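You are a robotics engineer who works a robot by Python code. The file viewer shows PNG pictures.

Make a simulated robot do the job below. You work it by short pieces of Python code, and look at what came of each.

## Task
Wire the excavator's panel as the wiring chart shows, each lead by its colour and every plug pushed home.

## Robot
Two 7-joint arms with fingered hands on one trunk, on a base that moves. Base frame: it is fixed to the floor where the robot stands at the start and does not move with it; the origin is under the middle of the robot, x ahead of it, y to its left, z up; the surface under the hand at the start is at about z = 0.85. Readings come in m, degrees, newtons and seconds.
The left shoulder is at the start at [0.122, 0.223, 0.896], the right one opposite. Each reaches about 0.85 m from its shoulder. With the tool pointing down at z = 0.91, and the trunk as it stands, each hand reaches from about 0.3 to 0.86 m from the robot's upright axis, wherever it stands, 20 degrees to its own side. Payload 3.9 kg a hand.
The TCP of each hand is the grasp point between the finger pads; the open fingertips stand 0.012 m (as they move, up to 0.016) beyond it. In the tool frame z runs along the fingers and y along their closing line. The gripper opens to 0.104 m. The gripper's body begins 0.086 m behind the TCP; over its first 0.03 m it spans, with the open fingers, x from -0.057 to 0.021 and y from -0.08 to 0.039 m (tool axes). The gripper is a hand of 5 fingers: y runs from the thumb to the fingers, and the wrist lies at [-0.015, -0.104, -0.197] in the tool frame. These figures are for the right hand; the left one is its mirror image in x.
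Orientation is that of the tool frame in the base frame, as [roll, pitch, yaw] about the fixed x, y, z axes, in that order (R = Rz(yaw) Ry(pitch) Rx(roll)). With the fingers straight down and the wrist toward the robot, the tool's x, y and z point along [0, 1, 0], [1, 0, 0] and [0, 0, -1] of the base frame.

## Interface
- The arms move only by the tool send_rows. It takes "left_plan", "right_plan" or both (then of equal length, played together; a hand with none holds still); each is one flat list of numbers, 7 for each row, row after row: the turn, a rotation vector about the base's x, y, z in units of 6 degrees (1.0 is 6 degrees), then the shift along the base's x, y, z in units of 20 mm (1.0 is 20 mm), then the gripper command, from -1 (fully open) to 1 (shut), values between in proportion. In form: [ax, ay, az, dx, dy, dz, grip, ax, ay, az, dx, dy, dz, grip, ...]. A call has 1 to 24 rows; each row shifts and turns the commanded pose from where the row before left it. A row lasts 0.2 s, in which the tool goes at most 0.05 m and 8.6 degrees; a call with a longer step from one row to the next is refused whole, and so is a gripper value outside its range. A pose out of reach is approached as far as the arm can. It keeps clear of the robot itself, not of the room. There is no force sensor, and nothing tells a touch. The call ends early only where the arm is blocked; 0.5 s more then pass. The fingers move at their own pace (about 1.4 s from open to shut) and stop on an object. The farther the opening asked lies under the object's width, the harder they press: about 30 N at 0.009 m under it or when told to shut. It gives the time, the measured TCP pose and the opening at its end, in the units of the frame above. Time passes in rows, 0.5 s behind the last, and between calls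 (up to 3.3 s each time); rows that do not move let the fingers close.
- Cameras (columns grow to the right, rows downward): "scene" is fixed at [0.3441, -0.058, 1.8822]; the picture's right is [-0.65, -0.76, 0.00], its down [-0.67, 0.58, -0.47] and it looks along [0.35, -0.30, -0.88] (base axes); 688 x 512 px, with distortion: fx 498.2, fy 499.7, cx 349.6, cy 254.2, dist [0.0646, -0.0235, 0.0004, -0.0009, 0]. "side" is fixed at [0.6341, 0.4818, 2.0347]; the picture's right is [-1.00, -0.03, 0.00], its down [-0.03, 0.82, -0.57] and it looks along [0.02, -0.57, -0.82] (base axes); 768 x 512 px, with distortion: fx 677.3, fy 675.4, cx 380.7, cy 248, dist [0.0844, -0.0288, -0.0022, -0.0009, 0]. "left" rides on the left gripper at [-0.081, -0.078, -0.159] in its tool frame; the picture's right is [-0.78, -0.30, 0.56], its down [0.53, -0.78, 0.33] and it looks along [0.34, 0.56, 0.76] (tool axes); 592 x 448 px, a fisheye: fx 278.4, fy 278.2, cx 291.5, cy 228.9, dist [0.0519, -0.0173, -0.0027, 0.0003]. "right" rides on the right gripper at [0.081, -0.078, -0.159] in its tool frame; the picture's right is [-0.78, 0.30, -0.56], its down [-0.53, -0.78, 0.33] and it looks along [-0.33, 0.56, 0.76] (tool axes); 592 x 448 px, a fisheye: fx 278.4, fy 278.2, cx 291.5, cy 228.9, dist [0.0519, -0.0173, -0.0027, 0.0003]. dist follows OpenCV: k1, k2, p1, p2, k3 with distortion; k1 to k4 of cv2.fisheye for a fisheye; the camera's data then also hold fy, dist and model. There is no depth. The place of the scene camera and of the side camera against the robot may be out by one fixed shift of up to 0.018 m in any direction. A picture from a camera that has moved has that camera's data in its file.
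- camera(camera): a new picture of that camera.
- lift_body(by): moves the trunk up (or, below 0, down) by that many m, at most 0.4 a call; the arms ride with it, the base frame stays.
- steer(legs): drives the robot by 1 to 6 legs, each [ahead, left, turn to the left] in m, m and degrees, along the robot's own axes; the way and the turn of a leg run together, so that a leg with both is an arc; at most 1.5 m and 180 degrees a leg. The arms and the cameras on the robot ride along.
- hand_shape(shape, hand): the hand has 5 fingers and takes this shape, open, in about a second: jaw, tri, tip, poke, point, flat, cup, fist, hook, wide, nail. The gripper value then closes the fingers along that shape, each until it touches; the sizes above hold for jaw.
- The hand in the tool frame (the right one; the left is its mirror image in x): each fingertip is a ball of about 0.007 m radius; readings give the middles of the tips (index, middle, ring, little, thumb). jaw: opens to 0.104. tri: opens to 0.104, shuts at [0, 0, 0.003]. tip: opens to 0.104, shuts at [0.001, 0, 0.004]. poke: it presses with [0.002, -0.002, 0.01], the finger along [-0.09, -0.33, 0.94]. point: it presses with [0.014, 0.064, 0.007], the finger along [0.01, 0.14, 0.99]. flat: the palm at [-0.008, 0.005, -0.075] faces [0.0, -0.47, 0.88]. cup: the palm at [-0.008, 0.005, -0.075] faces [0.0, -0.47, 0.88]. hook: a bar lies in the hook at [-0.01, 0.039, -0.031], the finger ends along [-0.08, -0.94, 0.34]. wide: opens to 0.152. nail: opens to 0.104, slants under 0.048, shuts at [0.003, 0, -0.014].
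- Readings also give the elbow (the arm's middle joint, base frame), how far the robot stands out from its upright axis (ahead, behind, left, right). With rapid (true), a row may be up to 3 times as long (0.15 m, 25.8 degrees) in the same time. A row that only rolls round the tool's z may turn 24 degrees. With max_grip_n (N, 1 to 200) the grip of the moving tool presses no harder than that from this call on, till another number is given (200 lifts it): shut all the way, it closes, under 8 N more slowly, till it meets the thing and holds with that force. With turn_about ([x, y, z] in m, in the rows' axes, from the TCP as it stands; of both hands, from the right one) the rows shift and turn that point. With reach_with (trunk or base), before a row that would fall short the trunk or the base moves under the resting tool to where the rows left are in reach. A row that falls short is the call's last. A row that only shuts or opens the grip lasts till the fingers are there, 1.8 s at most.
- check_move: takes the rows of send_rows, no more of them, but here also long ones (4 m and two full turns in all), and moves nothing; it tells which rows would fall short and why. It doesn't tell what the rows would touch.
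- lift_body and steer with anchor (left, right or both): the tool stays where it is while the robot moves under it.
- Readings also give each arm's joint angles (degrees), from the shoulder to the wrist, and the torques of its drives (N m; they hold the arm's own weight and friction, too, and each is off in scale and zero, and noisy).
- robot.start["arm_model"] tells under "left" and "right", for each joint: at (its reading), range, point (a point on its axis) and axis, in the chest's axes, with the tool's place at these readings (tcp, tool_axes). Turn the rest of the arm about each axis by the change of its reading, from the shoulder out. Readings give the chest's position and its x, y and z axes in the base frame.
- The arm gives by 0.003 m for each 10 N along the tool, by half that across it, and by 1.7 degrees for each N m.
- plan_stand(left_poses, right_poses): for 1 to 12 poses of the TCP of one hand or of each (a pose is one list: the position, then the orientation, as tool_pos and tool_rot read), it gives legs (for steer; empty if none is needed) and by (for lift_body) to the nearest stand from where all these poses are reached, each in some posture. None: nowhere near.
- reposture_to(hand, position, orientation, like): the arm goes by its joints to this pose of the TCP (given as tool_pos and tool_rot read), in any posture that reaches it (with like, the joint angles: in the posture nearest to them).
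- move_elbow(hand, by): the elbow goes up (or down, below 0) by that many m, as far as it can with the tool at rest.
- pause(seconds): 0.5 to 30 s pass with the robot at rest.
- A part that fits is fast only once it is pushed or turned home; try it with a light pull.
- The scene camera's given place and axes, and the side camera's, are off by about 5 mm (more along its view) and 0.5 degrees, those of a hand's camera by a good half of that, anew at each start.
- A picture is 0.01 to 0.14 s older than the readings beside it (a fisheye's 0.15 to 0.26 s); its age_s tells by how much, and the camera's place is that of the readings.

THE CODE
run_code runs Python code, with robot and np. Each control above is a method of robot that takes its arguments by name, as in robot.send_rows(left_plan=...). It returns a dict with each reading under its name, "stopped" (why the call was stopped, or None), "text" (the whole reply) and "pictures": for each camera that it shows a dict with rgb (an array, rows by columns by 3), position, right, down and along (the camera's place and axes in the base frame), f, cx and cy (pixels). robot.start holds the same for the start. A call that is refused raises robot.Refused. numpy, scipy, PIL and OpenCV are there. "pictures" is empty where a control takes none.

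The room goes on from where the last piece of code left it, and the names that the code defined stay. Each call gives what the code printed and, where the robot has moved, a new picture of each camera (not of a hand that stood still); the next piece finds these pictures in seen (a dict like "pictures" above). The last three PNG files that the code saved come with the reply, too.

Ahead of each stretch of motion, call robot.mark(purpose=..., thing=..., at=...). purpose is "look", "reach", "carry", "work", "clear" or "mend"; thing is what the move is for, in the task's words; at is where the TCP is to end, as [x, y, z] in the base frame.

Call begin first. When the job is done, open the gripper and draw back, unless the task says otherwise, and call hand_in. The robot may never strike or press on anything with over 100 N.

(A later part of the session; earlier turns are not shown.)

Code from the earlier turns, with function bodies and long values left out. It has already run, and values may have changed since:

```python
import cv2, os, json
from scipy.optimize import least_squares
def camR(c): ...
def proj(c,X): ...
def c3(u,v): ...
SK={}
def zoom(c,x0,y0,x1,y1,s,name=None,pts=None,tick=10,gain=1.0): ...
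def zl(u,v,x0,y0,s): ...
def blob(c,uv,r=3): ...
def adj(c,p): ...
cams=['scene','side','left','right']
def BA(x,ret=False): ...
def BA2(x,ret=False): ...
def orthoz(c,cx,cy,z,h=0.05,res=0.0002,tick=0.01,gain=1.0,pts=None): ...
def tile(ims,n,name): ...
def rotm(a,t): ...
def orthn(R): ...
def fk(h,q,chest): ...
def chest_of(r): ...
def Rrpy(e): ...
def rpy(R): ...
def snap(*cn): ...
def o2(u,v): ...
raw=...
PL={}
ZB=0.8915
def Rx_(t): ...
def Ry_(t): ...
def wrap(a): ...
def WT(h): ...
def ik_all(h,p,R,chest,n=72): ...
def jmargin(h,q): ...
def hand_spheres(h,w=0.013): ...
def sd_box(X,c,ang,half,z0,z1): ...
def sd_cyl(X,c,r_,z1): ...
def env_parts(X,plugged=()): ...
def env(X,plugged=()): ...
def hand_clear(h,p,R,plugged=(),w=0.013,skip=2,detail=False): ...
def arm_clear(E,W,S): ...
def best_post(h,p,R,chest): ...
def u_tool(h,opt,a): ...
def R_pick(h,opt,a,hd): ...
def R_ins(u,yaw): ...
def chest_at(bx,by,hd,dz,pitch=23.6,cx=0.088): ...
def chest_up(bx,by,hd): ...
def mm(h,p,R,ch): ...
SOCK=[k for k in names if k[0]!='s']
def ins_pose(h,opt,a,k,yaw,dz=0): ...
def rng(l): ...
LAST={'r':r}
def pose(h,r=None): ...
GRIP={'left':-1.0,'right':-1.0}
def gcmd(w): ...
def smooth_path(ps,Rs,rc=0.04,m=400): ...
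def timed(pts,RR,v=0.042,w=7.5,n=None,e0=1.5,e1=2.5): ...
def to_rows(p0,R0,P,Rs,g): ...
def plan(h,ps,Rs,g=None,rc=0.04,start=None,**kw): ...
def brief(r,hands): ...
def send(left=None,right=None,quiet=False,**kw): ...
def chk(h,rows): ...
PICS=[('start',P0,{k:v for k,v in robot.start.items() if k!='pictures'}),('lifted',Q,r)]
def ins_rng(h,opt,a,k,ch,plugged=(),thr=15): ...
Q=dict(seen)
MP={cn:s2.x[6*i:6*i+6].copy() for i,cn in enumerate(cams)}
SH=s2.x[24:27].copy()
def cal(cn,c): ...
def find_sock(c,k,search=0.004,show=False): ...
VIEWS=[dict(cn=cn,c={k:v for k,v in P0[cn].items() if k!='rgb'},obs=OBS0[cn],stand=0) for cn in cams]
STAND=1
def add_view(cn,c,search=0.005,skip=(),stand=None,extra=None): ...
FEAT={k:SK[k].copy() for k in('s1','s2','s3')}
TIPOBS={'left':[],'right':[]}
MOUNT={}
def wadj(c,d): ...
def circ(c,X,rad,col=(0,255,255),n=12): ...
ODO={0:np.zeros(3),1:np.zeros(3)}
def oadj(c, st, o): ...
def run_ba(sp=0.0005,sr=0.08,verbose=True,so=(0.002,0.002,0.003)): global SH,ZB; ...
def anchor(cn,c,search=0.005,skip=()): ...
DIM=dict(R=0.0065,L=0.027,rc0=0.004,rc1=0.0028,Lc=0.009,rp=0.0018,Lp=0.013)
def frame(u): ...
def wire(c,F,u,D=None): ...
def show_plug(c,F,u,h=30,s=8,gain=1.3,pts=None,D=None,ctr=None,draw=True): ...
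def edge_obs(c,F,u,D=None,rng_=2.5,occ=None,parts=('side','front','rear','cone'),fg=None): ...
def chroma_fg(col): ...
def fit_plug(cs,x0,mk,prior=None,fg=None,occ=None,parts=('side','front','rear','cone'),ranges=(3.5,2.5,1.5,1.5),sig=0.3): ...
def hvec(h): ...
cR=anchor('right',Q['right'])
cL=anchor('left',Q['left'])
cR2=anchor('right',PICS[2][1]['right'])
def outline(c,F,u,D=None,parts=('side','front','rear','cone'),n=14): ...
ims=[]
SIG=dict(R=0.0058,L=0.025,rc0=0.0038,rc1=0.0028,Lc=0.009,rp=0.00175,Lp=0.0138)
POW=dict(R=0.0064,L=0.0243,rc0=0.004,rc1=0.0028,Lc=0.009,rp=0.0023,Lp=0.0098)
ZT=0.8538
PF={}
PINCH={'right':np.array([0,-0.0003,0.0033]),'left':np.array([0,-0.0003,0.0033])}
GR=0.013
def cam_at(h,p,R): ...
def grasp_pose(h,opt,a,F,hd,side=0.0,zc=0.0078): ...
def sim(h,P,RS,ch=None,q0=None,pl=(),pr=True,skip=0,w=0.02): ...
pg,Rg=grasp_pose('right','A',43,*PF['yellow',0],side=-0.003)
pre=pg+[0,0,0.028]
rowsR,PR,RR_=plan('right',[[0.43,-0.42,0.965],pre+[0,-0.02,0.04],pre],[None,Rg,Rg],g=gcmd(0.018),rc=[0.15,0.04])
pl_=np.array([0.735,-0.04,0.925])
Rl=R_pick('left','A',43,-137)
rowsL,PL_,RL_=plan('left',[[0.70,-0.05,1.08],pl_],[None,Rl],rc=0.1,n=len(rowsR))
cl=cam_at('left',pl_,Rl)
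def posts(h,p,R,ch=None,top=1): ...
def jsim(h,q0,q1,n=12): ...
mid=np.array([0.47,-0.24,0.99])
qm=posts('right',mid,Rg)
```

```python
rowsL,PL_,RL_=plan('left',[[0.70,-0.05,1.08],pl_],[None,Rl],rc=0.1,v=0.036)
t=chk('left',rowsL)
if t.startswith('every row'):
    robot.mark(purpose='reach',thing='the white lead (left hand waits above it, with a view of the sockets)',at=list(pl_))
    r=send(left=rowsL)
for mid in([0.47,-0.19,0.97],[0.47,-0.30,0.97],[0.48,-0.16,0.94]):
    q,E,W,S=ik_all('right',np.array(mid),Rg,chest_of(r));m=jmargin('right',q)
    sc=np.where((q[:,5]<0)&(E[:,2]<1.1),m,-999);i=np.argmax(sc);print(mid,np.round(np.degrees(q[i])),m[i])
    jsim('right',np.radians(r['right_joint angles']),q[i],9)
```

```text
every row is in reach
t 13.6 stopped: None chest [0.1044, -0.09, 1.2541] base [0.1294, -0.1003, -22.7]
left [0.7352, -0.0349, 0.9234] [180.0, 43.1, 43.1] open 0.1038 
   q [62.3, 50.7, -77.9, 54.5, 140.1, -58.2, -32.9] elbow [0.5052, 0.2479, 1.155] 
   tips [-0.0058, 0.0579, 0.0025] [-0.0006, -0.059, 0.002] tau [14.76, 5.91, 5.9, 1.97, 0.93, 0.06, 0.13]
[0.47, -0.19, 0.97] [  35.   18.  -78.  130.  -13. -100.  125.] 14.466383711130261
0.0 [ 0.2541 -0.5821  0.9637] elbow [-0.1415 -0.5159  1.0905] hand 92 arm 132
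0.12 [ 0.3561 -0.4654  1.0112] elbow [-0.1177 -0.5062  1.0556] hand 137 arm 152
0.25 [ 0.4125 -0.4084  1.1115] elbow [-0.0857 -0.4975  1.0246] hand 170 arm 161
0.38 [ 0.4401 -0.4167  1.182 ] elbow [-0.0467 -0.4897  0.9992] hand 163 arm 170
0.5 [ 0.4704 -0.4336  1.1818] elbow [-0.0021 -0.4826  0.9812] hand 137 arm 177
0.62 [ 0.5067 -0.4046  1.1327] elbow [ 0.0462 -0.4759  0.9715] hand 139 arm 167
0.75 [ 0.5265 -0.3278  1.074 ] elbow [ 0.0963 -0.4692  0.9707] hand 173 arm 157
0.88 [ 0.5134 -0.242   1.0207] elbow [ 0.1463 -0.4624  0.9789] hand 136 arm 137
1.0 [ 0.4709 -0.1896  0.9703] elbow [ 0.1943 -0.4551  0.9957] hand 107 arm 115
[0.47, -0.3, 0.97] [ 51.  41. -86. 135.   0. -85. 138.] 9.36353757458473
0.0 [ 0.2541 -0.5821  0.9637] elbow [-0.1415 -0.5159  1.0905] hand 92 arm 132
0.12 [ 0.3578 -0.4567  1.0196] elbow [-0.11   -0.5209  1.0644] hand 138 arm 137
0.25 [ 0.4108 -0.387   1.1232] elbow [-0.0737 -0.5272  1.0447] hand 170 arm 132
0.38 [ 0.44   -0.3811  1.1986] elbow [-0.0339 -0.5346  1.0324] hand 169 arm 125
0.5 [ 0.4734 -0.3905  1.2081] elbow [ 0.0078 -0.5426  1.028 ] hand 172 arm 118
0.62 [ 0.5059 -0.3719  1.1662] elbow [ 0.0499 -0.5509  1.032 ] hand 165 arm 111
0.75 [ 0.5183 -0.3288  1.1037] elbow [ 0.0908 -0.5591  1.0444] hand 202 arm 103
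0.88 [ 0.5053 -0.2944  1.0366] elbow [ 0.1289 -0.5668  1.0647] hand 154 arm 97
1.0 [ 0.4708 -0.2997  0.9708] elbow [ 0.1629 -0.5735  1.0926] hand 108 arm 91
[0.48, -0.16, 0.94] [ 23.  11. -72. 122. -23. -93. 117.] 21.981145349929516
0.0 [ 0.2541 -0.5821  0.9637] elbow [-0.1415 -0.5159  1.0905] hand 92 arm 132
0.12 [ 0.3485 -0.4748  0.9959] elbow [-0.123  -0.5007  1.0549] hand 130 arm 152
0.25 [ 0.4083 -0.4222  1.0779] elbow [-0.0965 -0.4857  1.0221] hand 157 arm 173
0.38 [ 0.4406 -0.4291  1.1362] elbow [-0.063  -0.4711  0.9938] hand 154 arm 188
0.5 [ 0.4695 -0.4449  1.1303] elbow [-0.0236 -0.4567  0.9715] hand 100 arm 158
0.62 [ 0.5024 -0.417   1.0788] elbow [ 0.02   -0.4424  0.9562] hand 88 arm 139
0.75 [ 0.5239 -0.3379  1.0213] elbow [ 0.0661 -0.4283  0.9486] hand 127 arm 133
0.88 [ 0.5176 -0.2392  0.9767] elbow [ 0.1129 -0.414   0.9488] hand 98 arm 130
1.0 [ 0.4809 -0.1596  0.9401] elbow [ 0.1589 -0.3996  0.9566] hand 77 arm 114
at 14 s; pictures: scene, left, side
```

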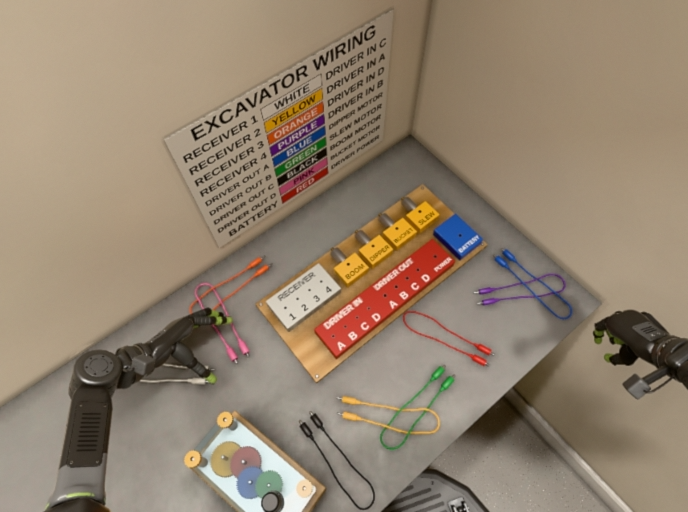

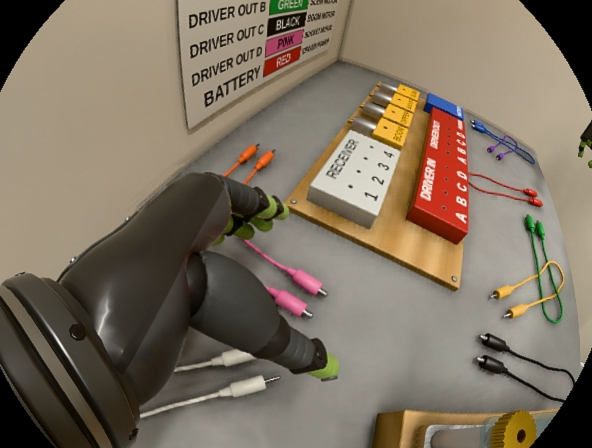

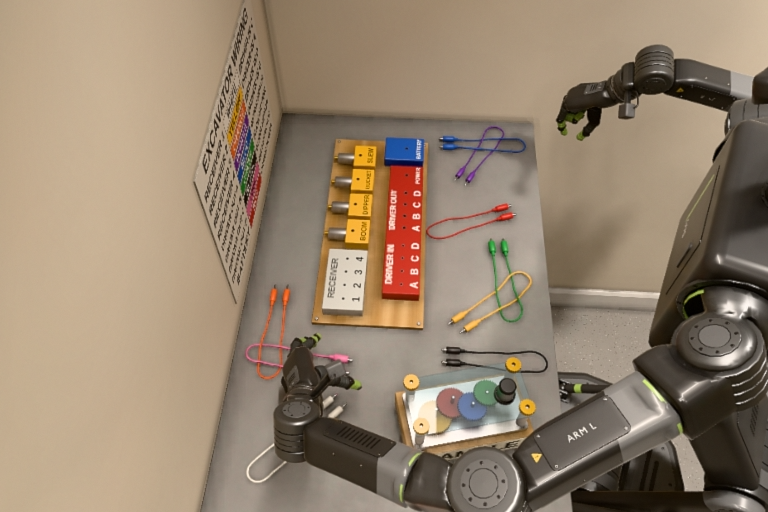

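```python
Q=dict(seen);PICS.append(('obsL',Q,r));add_view('left',Q['left'])
tgt=np.r_[pg[:2],0.93]
robot.mark(purpose='reach',thing='first plug of the yellow lead',at=list(tgt))
r=robot.reposture_to(hand='right',position=[float(x) for x in tgt],orientation=[float(x) for x in rpy(Rg)],like=[23,11,-72,121,-23,-92,118]);LAST['r']=r
brief(r,['right']);print(tgt,rpy(Rg))
```

```text
left {}
t 20.4 stopped: None chest [0.1069, -0.0864, 1.2553] base [0.1294, -0.1003, -22.7]
right [0.4779, -0.1564, 0.93] [179.9, -42.8, 35.8] open 0.0197 
   q [23.8, 11.8, -75.3, 121.3, -23.7, -92.9, 120.0] elbow [0.1635, -0.4065, 0.9619] 
   tips [-0.0001, 0.0169, 0.0038] [-0.0003, -0.0176, 0.0027] tau [8.24, -2.65, 2.09, 6.27, -1.05, 0.49, -0.12]
[ 0.4783 -0.1559  0.93  ] [180.  -43.   35.5]
at 20 s; pictures: scene, right, side
```

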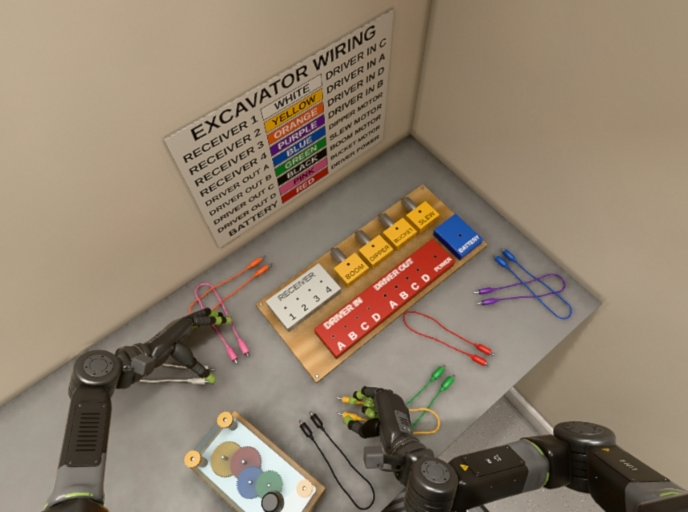

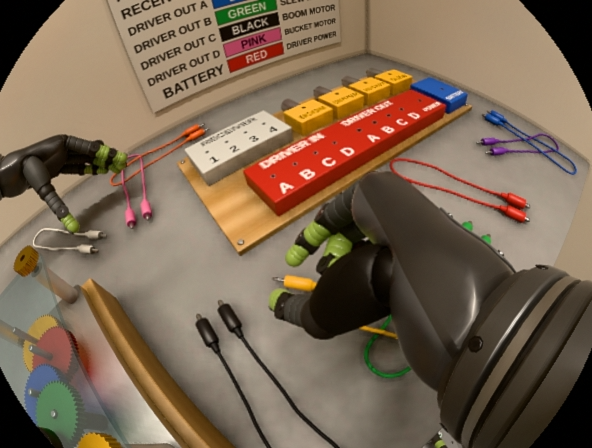

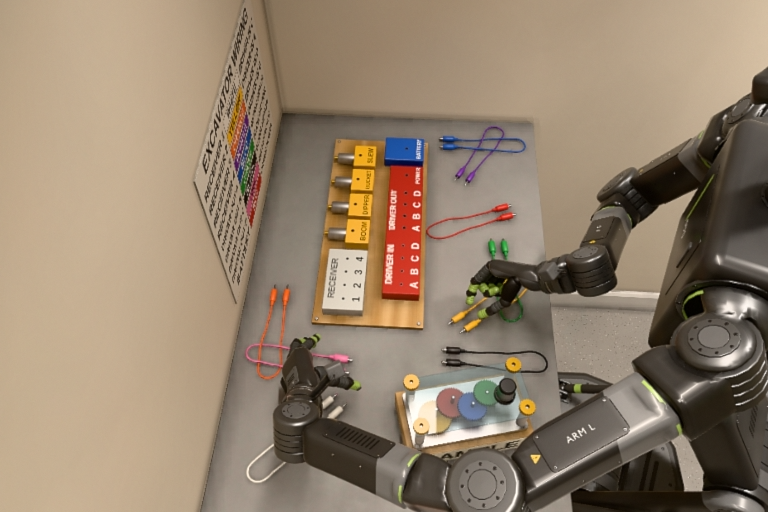

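```python
VIEWS.pop()
Qo=Q;Q=dict(seen);Q.update(snap('left'));PICS.append(('preY',Q,r))
print(r['left_tool_pos'],r['left_tool_rot'])
cl0=cal('left',Qo['left']);cl=cal('left',Q['left']);cr=cal('right',Q['right'])
a=zoom(cl0,320,80,490,240,4,pts=list(proj(cl0,[SK[k] for k in SOCK])));b=zoom(cl,320,80,490,240,4,pts=list(proj(cl,[SK[k] for k in SOCK])));tile([a,b],2,'c1.png')
zoom(cr,180,60,470,220,5,'c2.png',pts=list(proj(cr,[SK[k] for k in SOCK])))
zoom(cl,440,150,592,380,5,'c3.png',gain=1.6)
```

```text
[0.7349, -0.0351, 0.9241] [-179.9, 43.2, 43.2]
at 20 s; pictures: c1.png, c2.png, c3.png
```

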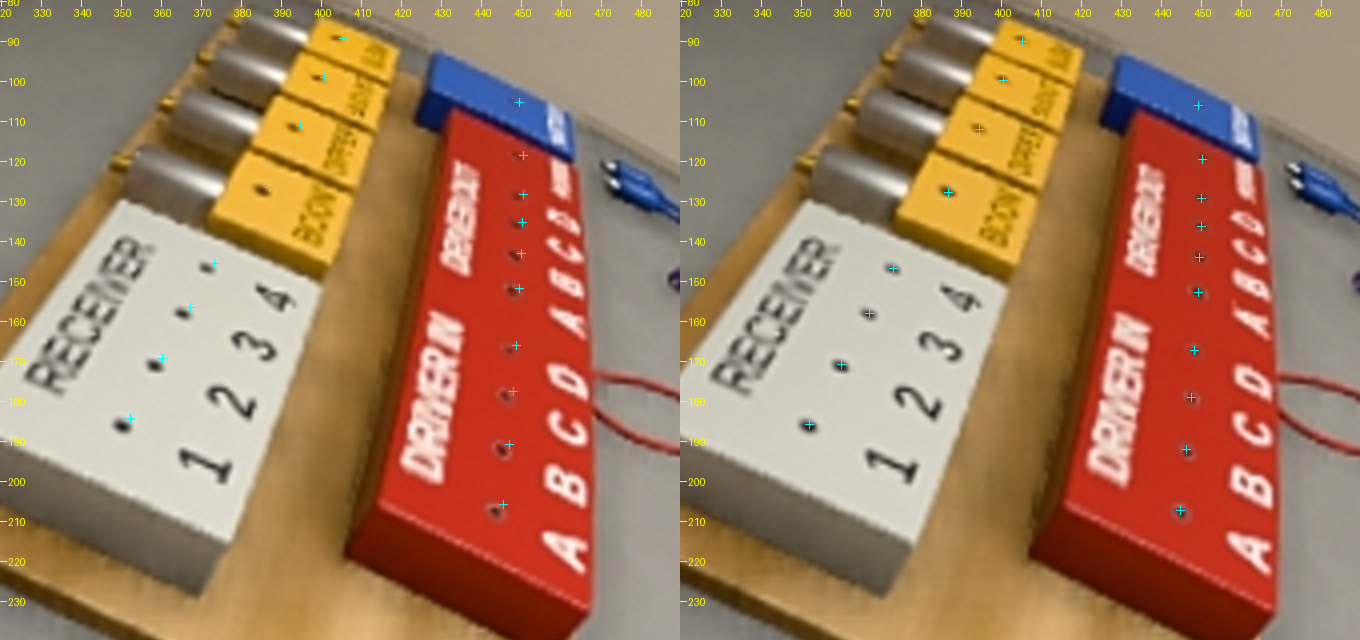

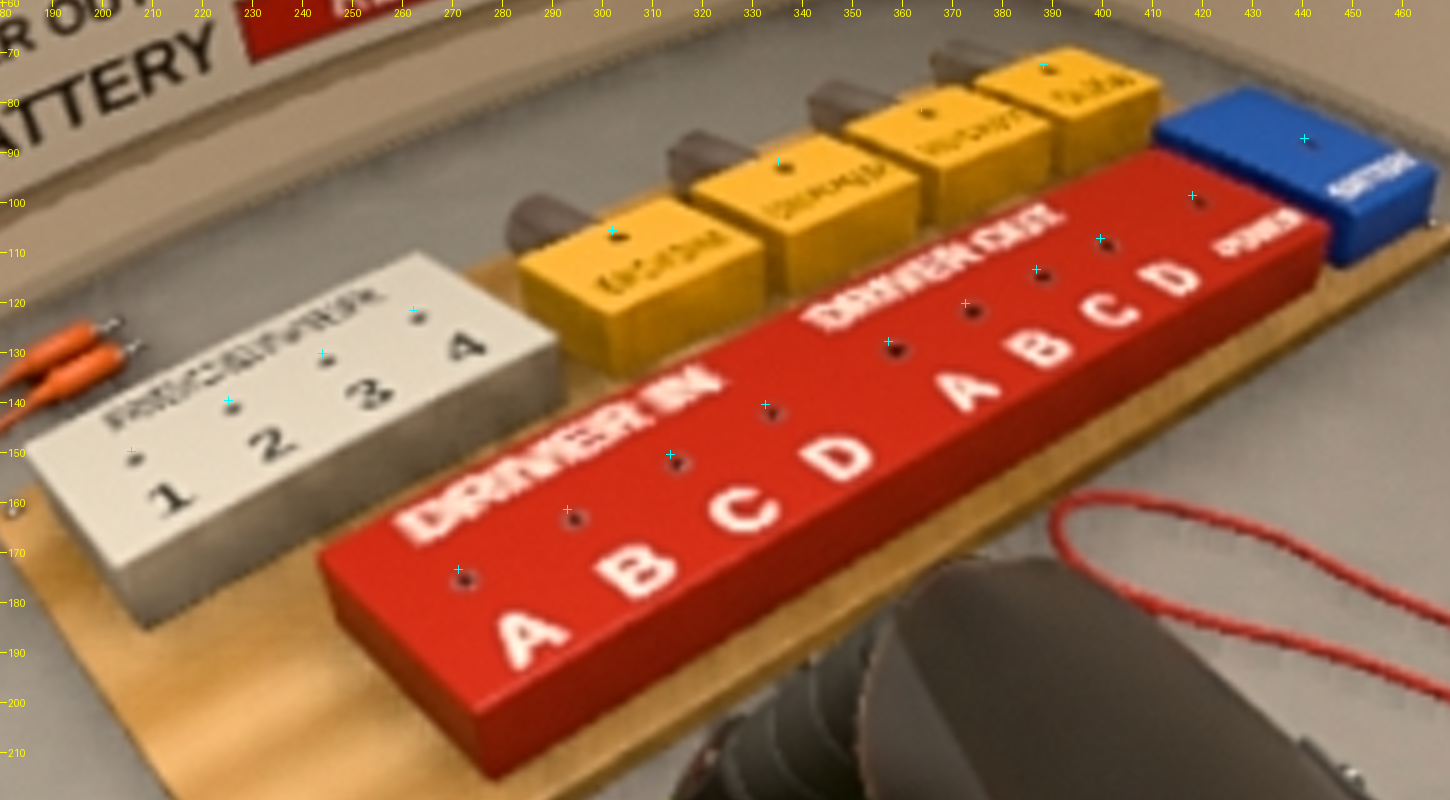

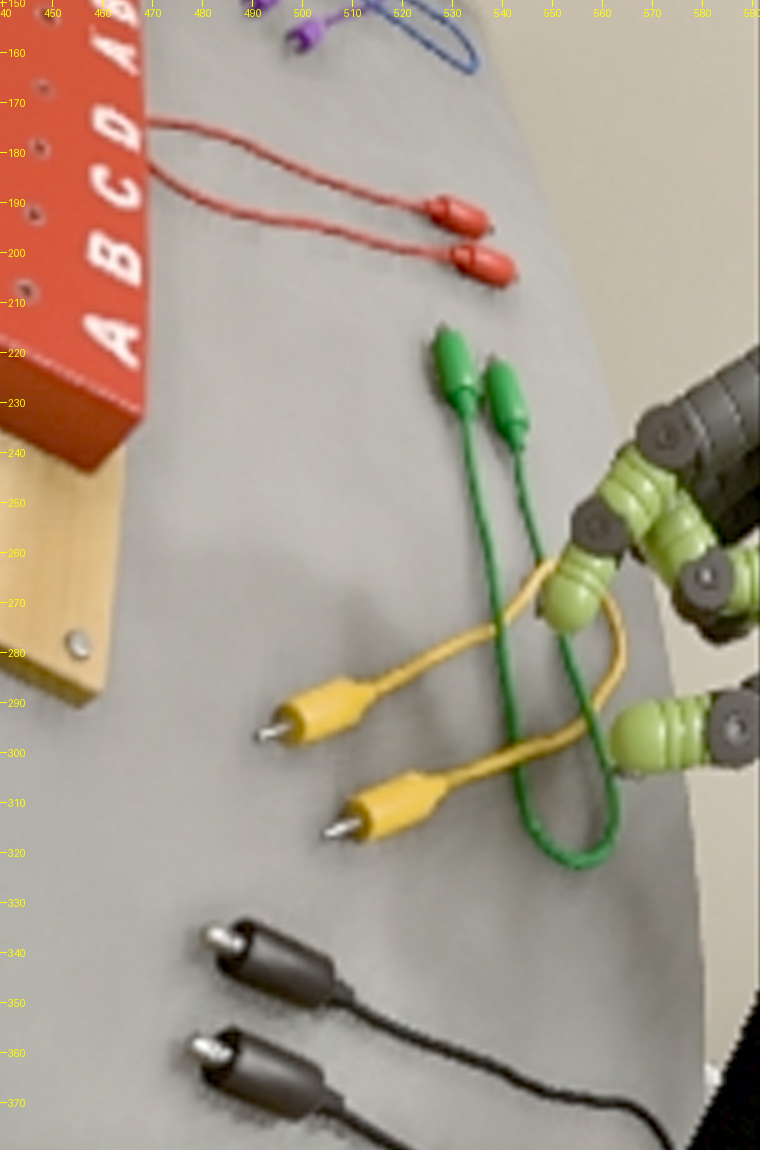

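```python
for v in VIEWS[4:]: v['loose']=True
import inspect
def run_ba(sp=0.0005,sr=0.08,verbose=True,so=(0.002,0.002,0.003)):
    global SH,ZB
    fk_=list(FEAT);V=[v for v in VIEWS if len(v['obs'])];hv=[i for i,v in enumerate(V) if v['cn'] in('left','right')]
    sts=[s for s in ODO if s!=STAND]
    n0=27;n1=n0+1+2*len(SOCK);n2=n1+3*len(fk_);n3=n2+6*len(hv)
    def unpack(x):
        X={k:np.r_[x[n0+1+2*i:n0+3+2*i],x[n0]] for i,k in enumerate(SOCK)}
        X.update({k:x[n1+3*i:n1+3*i+3] for i,k in enumerate(fk_)});return X
    def f(x):
        X=unpack(x);r=[]
        for i,v in enumerate(V):
            j=cams.index(v['cn']);c=adj(v['c'],x[6*j:6*j+6])
            if j<2: c['position']=c['position']+x[24:27]
            else:
                d=x[n2+6*hv.index(i):][:6];c=wadj(c,d);r.append(d/np.r_[[sp]*3,[np.radians(sr)]*3]/(5 if v.get('loose') else 1))
                if v['stand']!=STAND: c=oadj(c,v['stand'],x[n3+3*sts.index(v['stand']):][:3])
            r.append(((proj(c,[X[k] for k in v['obs']])-np.array(list(v['obs'].values())))/0.15).ravel())
        for j,cn in enumerate(cams):
            s=1 if j<2 else 0.55
            r.append(x[6*j:6*j+3]/(np.array([.004,.004,.008])*s));r.append(x[6*j+3:6*j+6]/(np.radians(.4)*s))
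            if j>=2:
                for pt,uv,sg in TIPOBS[cn]: r.append((proj(adj(MOUNT[cn],x[6*j:6*j+6]),pt)[0]-uv)/sg)
        r.append(x[24:27]/0.009);r.append((x[n3:].reshape(-1,3)/so).ravel())
        r.append([(np.linalg.norm(X[a]-X[b])-d)/0.0004 for a,b,d in(('R1','R4',0.096),('IA','ID',0.096),('OA','OD',0.096),('BOOM','SLEW',0.216))])
        return np.concatenate(r)
    x0=np.r_[np.concatenate([MP[c] for c in cams]),SH,SK['IA'][2],np.concatenate([SK[k][:2] for k in SOCK]),np.concatenate([FEAT[k] for k in fk_]),np.zeros(6*len(hv)),np.concatenate([ODO[s] for s in sts])]
    s=least_squares(f,x0,x_scale=0.001,loss='soft_l1',f_scale=2,max_nfev=25)
    X=unpack(s.x);sd=np.sqrt(np.diag(np.linalg.inv(s.jac.T@s.jac)))
    for j,cn in enumerate(cams): MP[cn]=s.x[6*j:6*j+6].copy()
    SH=s.x[24:27].copy();ZB=s.x[n0]
    for k in SOCK: SK[k]=X[k]
    for k in fk_: FEAT[k]=X[k].copy()
    for i,st in enumerate(sts): ODO[st]=s.x[n3+3*i:][:3].copy()
    print('cost %.1f dof %d'%(2*s.cost,len(s.fun)-len(x0)),'ZB %.4f +-%.4f'%(ZB,sd[n0]),'IA',SK['IA'],sd[n0+9:n0+11],'SLEW',SK['SLEW'],'odo',{k:np.round(v*[1000,1000,57.3],2) for k,v in ODO.items()})
    if verbose:
        U=np.array([1000,1000,1000,57.3,57.3,57.3])
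        for j,cn in enumerate(cams): print(cn,np.round(MP[cn]*U,2),np.round(sd[6*j:6*j+6]*U,2))
        for n,i in enumerate(hv): print(V[i]['cn'],len(V[i]['obs']),np.round(s.x[n2+6*n:][:6]*U,2))
def find_sock(c,k,search=3.0,show=False):
    """dark spot near the predicted pixel (search in pixels); fitted in the picture with the expected ellipse"""
    X=SK[k];uv=proj(c,X)[0];H,W=c['rgb'].shape[:2]
    if not(8<uv[0]<W-9 and 8<uv[1]<H-9) or (X-c['position'])@c['along']<0.05: return None
    J=(proj(c,[X+[1e-3,0,0],X+[0,1e-3,0]])-uv).T  # px per mm
    sg=1.15 if k[0] in'RI' else 1.4
    Cv=J@J.T*sg**2+np.eye(2)*0.5;Ci=np.linalg.inv(Cv);r_=int(np.ceil(search+3*np.sqrt(np.linalg.eigvalsh(Cv)[1])))
    x,y=int(round(uv[0])),int(round(uv[1]));r_=min(r_,x,y,W-1-x,H-1-y)
    g=c['rgb'][y-r_:y+r_+1,x-r_:x+r_+1].astype(float);g=g@np.array([.6,.3,.1] if k!='BAT' else [.2,.3,.5]);Y,Xx=np.mgrid[y-r_:y+r_+1,x-r_:x+r_+1]
    gs=cv2.GaussianBlur(g,(0,0),0.7);gs[np.hypot(Xx-uv[0],Y-uv[1])>search+0.5]=999;i,j=np.unravel_index(np.argmin(gs),g.shape)
    def md(p,s=1): a=Xx-p[0];b=Y-p[1];return (Ci[0,0]*a*a+2*Ci[0,1]*a*b+Ci[1,1]*b*b)/s**2
    m=md((Xx[i,j],Y[i,j]))<3.3**2
    f=lambda p:(p[2]-p[3]*np.exp(-md(p,p[4])/2)-g)[m]
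    s=least_squares(f,[Xx[i,j],Y[i,j],np.median(g[m]),np.median(g[m])-g[i,j],1.0]);p=s.x;rms=np.sqrt(np.mean(s.fun**2))
    ok=p[3]>0.17*p[2] and p[2]>45 and rms<0.17*p[3] and np.linalg.norm(p[:2]-uv)<search and 0.45<abs(p[4])<1.45
    if show: print(k,np.round(p[:2]-uv,2),np.round(p[2:],2),round(rms,1),ok)
    return p[:2] if ok else None
def add_view(cn,c,search=3,skip=(),stand=None,extra=None):
    cc=cal(cn,c);obs={k:find_sock(cc,k,search) for k in SOCK if k not in skip};obs={k:v for k,v in obs.items() if v is not None}
    if extra: obs.update(extra)
    VIEWS.append(dict(cn=cn,c={k:v for k,v in c.items() if k!='rgb'},obs=obs,stand=STAND if stand is None else stand))
    print(cn,{k:tuple(np.round(uv-proj(cc,SK[k])[0],1).tolist()) for k,uv in obs.items()})
Q=snap('left','right');PICS.append(('preY2',Q,r))
for k in SOCK: find_sock(cal('right',Q['right']),k,show=True)
add_view('left',Q['left']);add_view('right',Q['right'])
run_ba()
print(Q['right']['position'],PICS[-2][1]['right']['position'])
```

```text
R1 [0.82 1.64] [248.71 143.66   1.11] 5.2 True
R2 [0.88 1.62] [244.82 137.2    1.08] 4.8 True
R3 [0.95 1.52] [242.92 141.49   1.04] 6.1 True
R4 [1.01 1.5 ] [239.9  127.91   1.12] 4.3 True
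IA [1.23 2.13] [159.32  93.18   0.78] 5.9 True
IB [1.33 2.03] [156.87  94.48   0.69] 5.9 True
IC [1.12 1.75] [156.34  84.09   0.81] 6.6 True
ID [1.32 1.6 ] [151.82  68.9    0.87] 5.1 True
OA [1.37 1.71] [150.82  99.86   1.04] 4.8 True
OB [1.37 1.64] [150.15  91.13   1.06] 3.2 True
OC [1.32 1.44] [145.08  81.35   0.94] 3.7 True
OD [1.26 1.41] [144.52  77.87   0.9 ] 4.0 True
PW [1.3  1.33] [140.85  51.3    1.06] 2.3 True
BAT [1.27 1.03] [128.87  41.46   0.97] 2.2 True
BOOM [1.12 1.35] [221.48 134.57   0.91] 11.8 True
DIP [1.13 1.28] [221.37 111.97   1.05] 5.4 True
BUC [1.02 1.2 ] [217.86  93.34   1.01] 4.6 True
SLEW [-0.82 -5.03] [546770.5  546668.14    261.94] 12.1 False
left {'R1': (-0.3, 0.5), 'R2': (-0.3, 0.4), 'R3': (-0.2, 0.2), 'R4': (-0.2, 0.1), 'IA': (0.1, 0.5), 'IB': (0.1, 0.5), 'IC': (-0.0, 0.2), 'ID': (-0.1, 0.1), 'OA': (-0.2, -0.1), 'OB': (-0.2, -0.3), 'OC': (-0.3, -0.3), 'OD': (-0.3, -0.3), 'PW': (-0.2, -0.4), 'BAT': (0.2, -0.2), 'BOOM': (-0.4, -0.2), 'DIP': (-0.4, -0.3), 'BUC': (-0.5, -0.5), 'SLEW': (-0.6, -0.7)}
right {'R1': (0.8, 1.6), 'R2': (0.9, 1.6), 'R3': (1.0, 1.5), 'R4': (1.0, 1.5), 'IA': (1.2, 2.1), 'IB': (1.3, 2.0), 'IC': (1.1, 1.7), 'ID': (1.3, 1.6), 'OA': (1.4, 1.7), 'OB': (1.4, 1.6), 'OC': (1.3, 1.4), 'OD': (1.3, 1.4), 'PW': (1.3, 1.3), 'BAT': (1.3, 1.0), 'BOOM': (1.1, 1.4), 'DIP': (1.1, 1.3), 'BUC': (1.0, 1.2)}
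cost 72.2 dof 260 ZB 0.8869 +-0.0010 IA [ 0.6196 -0.2291  0.8869] [0.0008 0.0009] SLEW [ 0.72   -0.5753  0.8869] odo {0: array([-0.59, -1.27, -0.07]), 1: array([0., 0., 0.])}
scene [-1.84  0.57  4.09  0.41  0.49  0.17] [3.33 3.16 4.9  0.16 0.16 0.1 ]
side [ 1.16 -0.57 -3.96  0.    0.11  0.12] [3.27 3.15 5.07 0.11 0.13 0.11]
left [ 0.5   0.76 10.4   0.03  0.03  0.2 ] [0.78 0.76 1.34 0.07 0.09 0.1 ]
right [-0.78  2.49  1.43  0.03  0.23 -0.  ] [0.74 0.75 1.16 0.08 0.09 0.09]
left 16 [ 0.09  0.05  0.04 -0.   -0.05  0.02]
right 14 [-0.11 -0.06  0.14 -0.04  0.01 -0.02]
right 15 [-0.2  -1.73 -1.17  0.03  0.03  0.05]
right 7 [-2.26  0.55 -0.66  0.07 -0.08  0.02]
left 18 [-1.47  0.23  0.94 -0.12 -0.11  0.04]
left 18 [-0.08 -0.07 -0.11  0.02  0.03 -0.03]
right 17 [ 0.26  0.09 -0.03  0.04 -0.05  0.03]
[ 0.3926 -0.1212  1.1016] [ 0.3926 -0.1212  1.1016]
at 20 s; pictures: none, as the robot has not moved
```

```python
def tips(h,r=None):
    r=r or LAST['r'];p,R=pose(h,r);return p+np.array(r[h+'_fingertips'])@R.T
cl=anchor('left',Q['left'],3);cr=anchor('right',Q['right'],3)
TR=tips('right');TL=tips('left')
a=zoom(cl,530,225,592,320,8,gain=1.6,pts=circ(cl,TR[0],.007)+circ(cl,TR[4],.007))
b=zoom(cr,50,130,140,240,7,gain=1.6,pts=sum([circ(cr,TL[i],.007) for i in(0,4)],[]))
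tile([a,b],2,'c1.png')
def occ_hand(h,w):
    def f(c,uv,X): return False
    return f
ims=[]
for i in(0,1):
    F,hd=PF['yellow',i];F=F+[-0.001,0.0007,-0.0018]
    cs=[cl,anchor('left',PICS[3][1]['left'],3),anchor('right',PICS[2][1]['right'],4)]
    mk=lambda x:(x[:3],hvec(x[3]),SIG)
    x,OB,s=fit_plug(cs,np.r_[F,hd],mk,fg=chroma_fg('yellow'))
    print(i,x,np.degrees(x[3]),[len(o) for o in OB],np.sqrt(np.mean(s.fun**2)));PF['yellow',i]=(x[:3].copy(),x[3])
    for c,ob in zip(cs+[cr],OB+[[]]): ims.append(show_plug(c,*mk(x)[:2],h=22,s=8,D=SIG,pts=[tuple(o[1])+((255,0,255),) for o in ob]))
tile(ims,4,'c2.png')
```

```text
0 [ 0.491  -0.1488  0.8584  0.6171] 35.355433559713155 [46, 46, 46] 0.6403939673985827
1 [ 0.5148 -0.1666  0.8576  0.669 ] 38.32896829804836 [46, 46, 46] 0.48470214423269775
at 20 s; pictures: c1.png, c2.png
```

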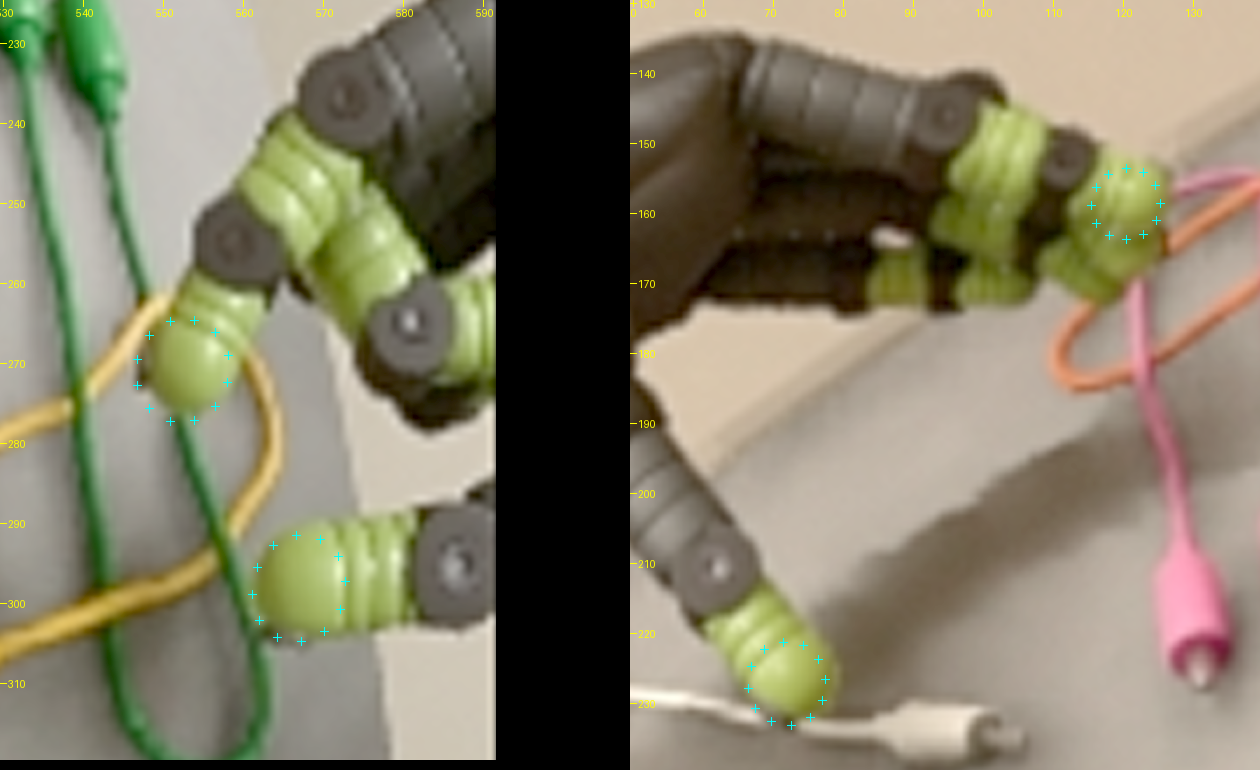

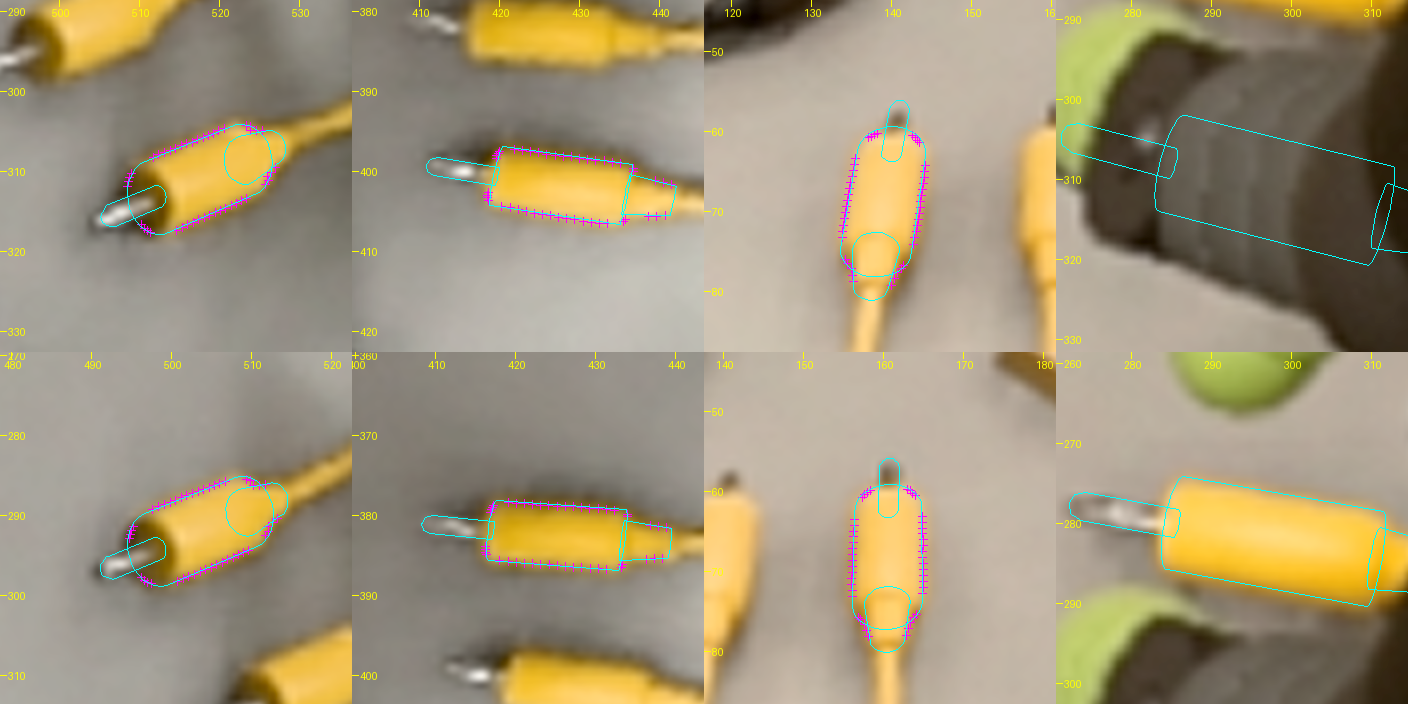

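```python
ZT=0.852
def settle(*cn):
    return snap(*cn)
def line(h,p1,R1=None,g=None,start=None,**kw):
    p0,R0=start or pose(h);return plan(h,[p1],[R0 if R1 is None else R1],g=g,start=(p0,R0),**kw)[0]
pg,Rg=grasp_pose('right','A',43,*PF['yellow',0],side=-0.002,zc=0.0078)
print(pg,hand_clear('right',pg,Rg,detail=True))
robot.mark(purpose='reach',thing='first plug of the yellow lead',at=list(pg))
rows=line('right',pg+[0,0,0.012],Rg,v=0.025);print(len(rows))
r=send(right=rows);print('err',pose('right')[0]-(pg+[0,0,0.012]))
```

```text
[ 0.4776 -0.1563  0.8622] {'table': (6.3, 26)}
5
t 21.6 stopped: None chest [0.1072, -0.0874, 1.2545] base [0.1294, -0.1003, -22.7]
right [0.4771, -0.1547, 0.8744] [180.0, -43.2, 35.0] open 0.0197 
   q [20.6, 13.8, -77.6, 113.7, -27.7, -84.4, 126.5] elbow [0.1421, -0.4087, 0.9542] 
   tips [-0.0001, 0.0169, 0.0038] [-0.0003, -0.0176, 0.0027] tau [8.04, -3.04, 1.8, 7.06, -1.2, 0.37, -0.05]
err [-0.0005  0.0016  0.0002]
at 22 s; pictures: scene, right, side
```

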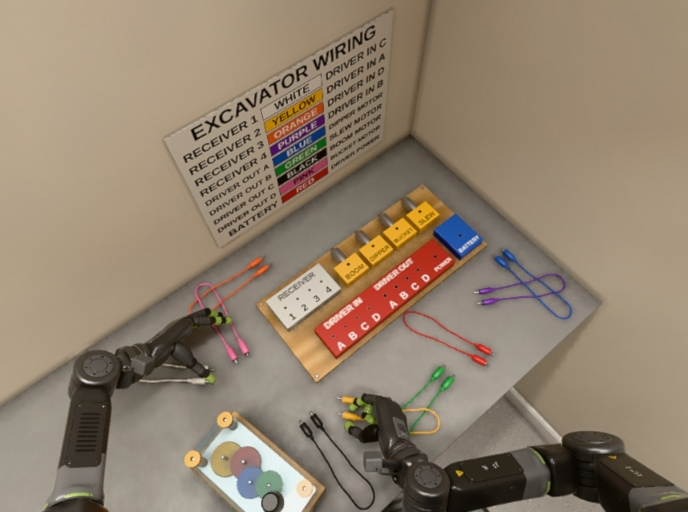

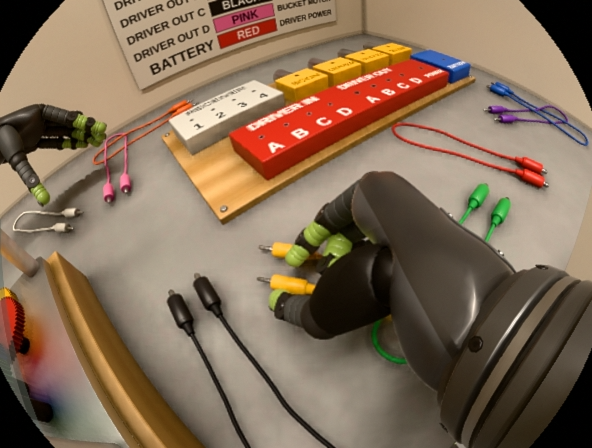

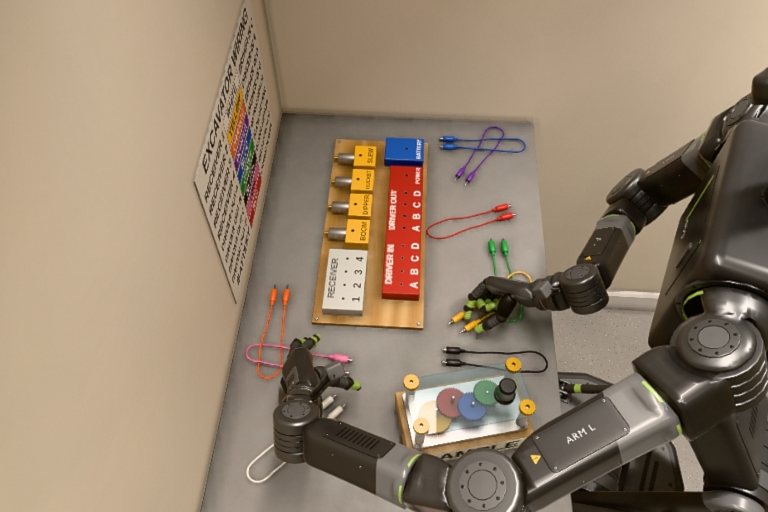

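```python
Q=snap('left','right');r=LAST['r']
cl=anchor('left',Q['left'],3);cr=anchor('right',Q['right'],3);print(cl['nudge'],cr['nudge'],list(cr['obs']))
TR=tips('right');print(TR[[0,4]])
F,hd=PF['yellow',0]
a=show_plug(cl,F,hvec(hd),h=40,s=8,D=SIG,pts=circ(cl,TR[0],.007)+circ(cl,TR[4],.007))
b=show_plug(cr,F,hvec(hd),h=40,s=8,D=SIG,pts=circ(cr,TR[0],.007)+circ(cr,TR[4],.007))
tile([a,b],2,'c1.png')
zoom(cl,470,230,592,350,8,'c2.png',gain=1.6)
def pose_from_cam(h,c):
    m=adj(MOUNT[h],MP[h]);R=camR(c).T@camR(m);return c['position']-R@m['position'],R
print(pose_from_cam('right',cr)[0],pose_from_cam('right',cal('right',Q['right']))[0],pose('right')[0])
```

```text
[-0.0001 -0.0003 -0.0002  0.0002  0.0005 -0.001 ] [-0.0002 -0.0014  0.0006  0.0011 -0.0002 -0.0022] ['R1', 'R2', 'R3', 'R4', 'IA', 'IB', 'IC', 'ID', 'OA', 'OB', 'OC', 'OD', 'PW', 'BAT', 'BOOM', 'DIP']
[[ 0.4889 -0.1671  0.8716]
 [ 0.4683 -0.1393  0.8722]]
[ 0.4775 -0.1568  0.8745] [ 0.4778 -0.1554  0.8739] [ 0.4771 -0.1547  0.8744]
at 22 s; pictures: c1.png, c2.png
```

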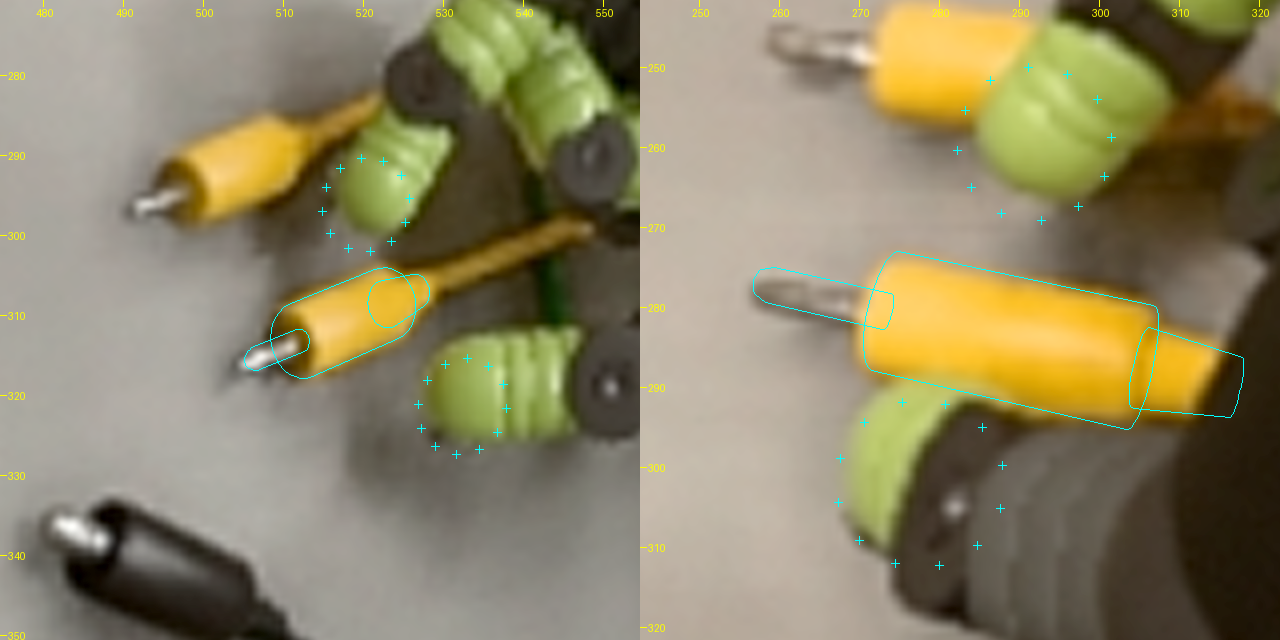

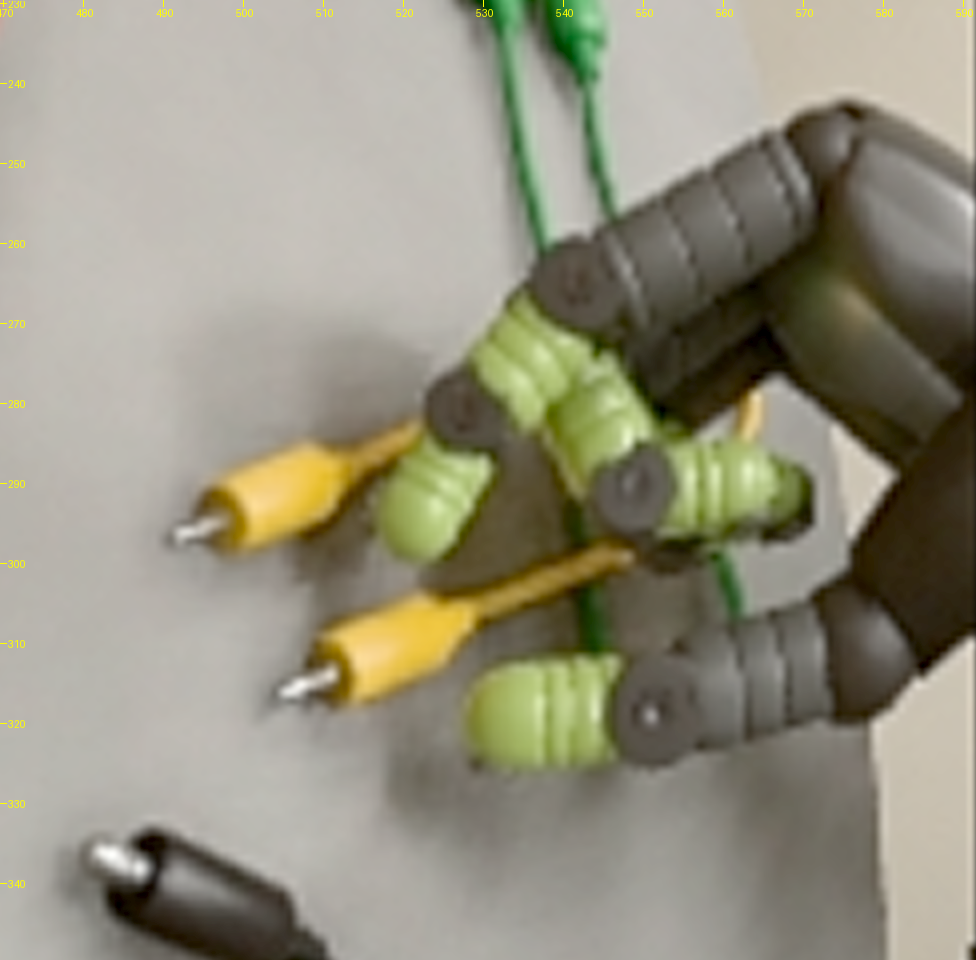

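```python
def rel(h,d,rv=(0,0,0),g=None,n=1,w=None):
    d=np.array(d,float);rv=np.array(rv,float);w=np.ones(n)/n if w is None else np.array(w)/np.sum(w)
    return np.array([list(rv*x/6)+list(d*x/0.02)+[GRIP[h] if g is None else g] for x in w])
rows=np.vstack([rel('right',[0,0,-0.0124],w=[2,2,1]),rel('right',[0,0,0],g=1.0)])
r=send(right=rows,max_grip_n=20);print(r['right_fingertips'])
Q=snap('left','right')
cl=anchor('left',Q['left'],3);cr=anchor('right',Q['right'],3)
print(pose_from_cam('right',cr)[0],pose_from_cam('right',cal('right',Q['right']))[0],pose('right')[0])
a=show_plug(cl,F,hvec(hd),h=40,s=8,D=SIG)
b=show_plug(cr,F,hvec(hd),h=40,s=8,D=SIG)
tile([a,b],2,'c1.png')
```

```text
t 23.6 stopped: None chest [0.1073, -0.0874, 1.2545] base [0.1294, -0.1003, -22.7]
right [0.4779, -0.1548, 0.861] [-179.8, -43.2, 34.9] open 0.0088 
   q [19.9, 14.0, -77.8, 111.8, -28.6, -82.5, 127.6] elbow [0.1419, -0.4093, 0.9547] 
   tips [0.0011, 0.0098, 0.0037] [0.0004, -0.0102, 0.0036] tau [8.01, -2.72, 1.4, 6.21, -1.14, 0.15, -0.12]
[[0.0011, 0.0098, 0.0037], [-0.0094, -0.003, -0.0491], [-0.0243, -0.0065, -0.0584], [-0.0363, -0.0079, -0.063], [0.0004, -0.0102, 0.0036]]
[ 0.4782 -0.1569  0.8608] [ 0.478  -0.1559  0.8607] [ 0.4779 -0.1548  0.861 ]
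at 24 s; pictures: scene, right, side, c1.png
```

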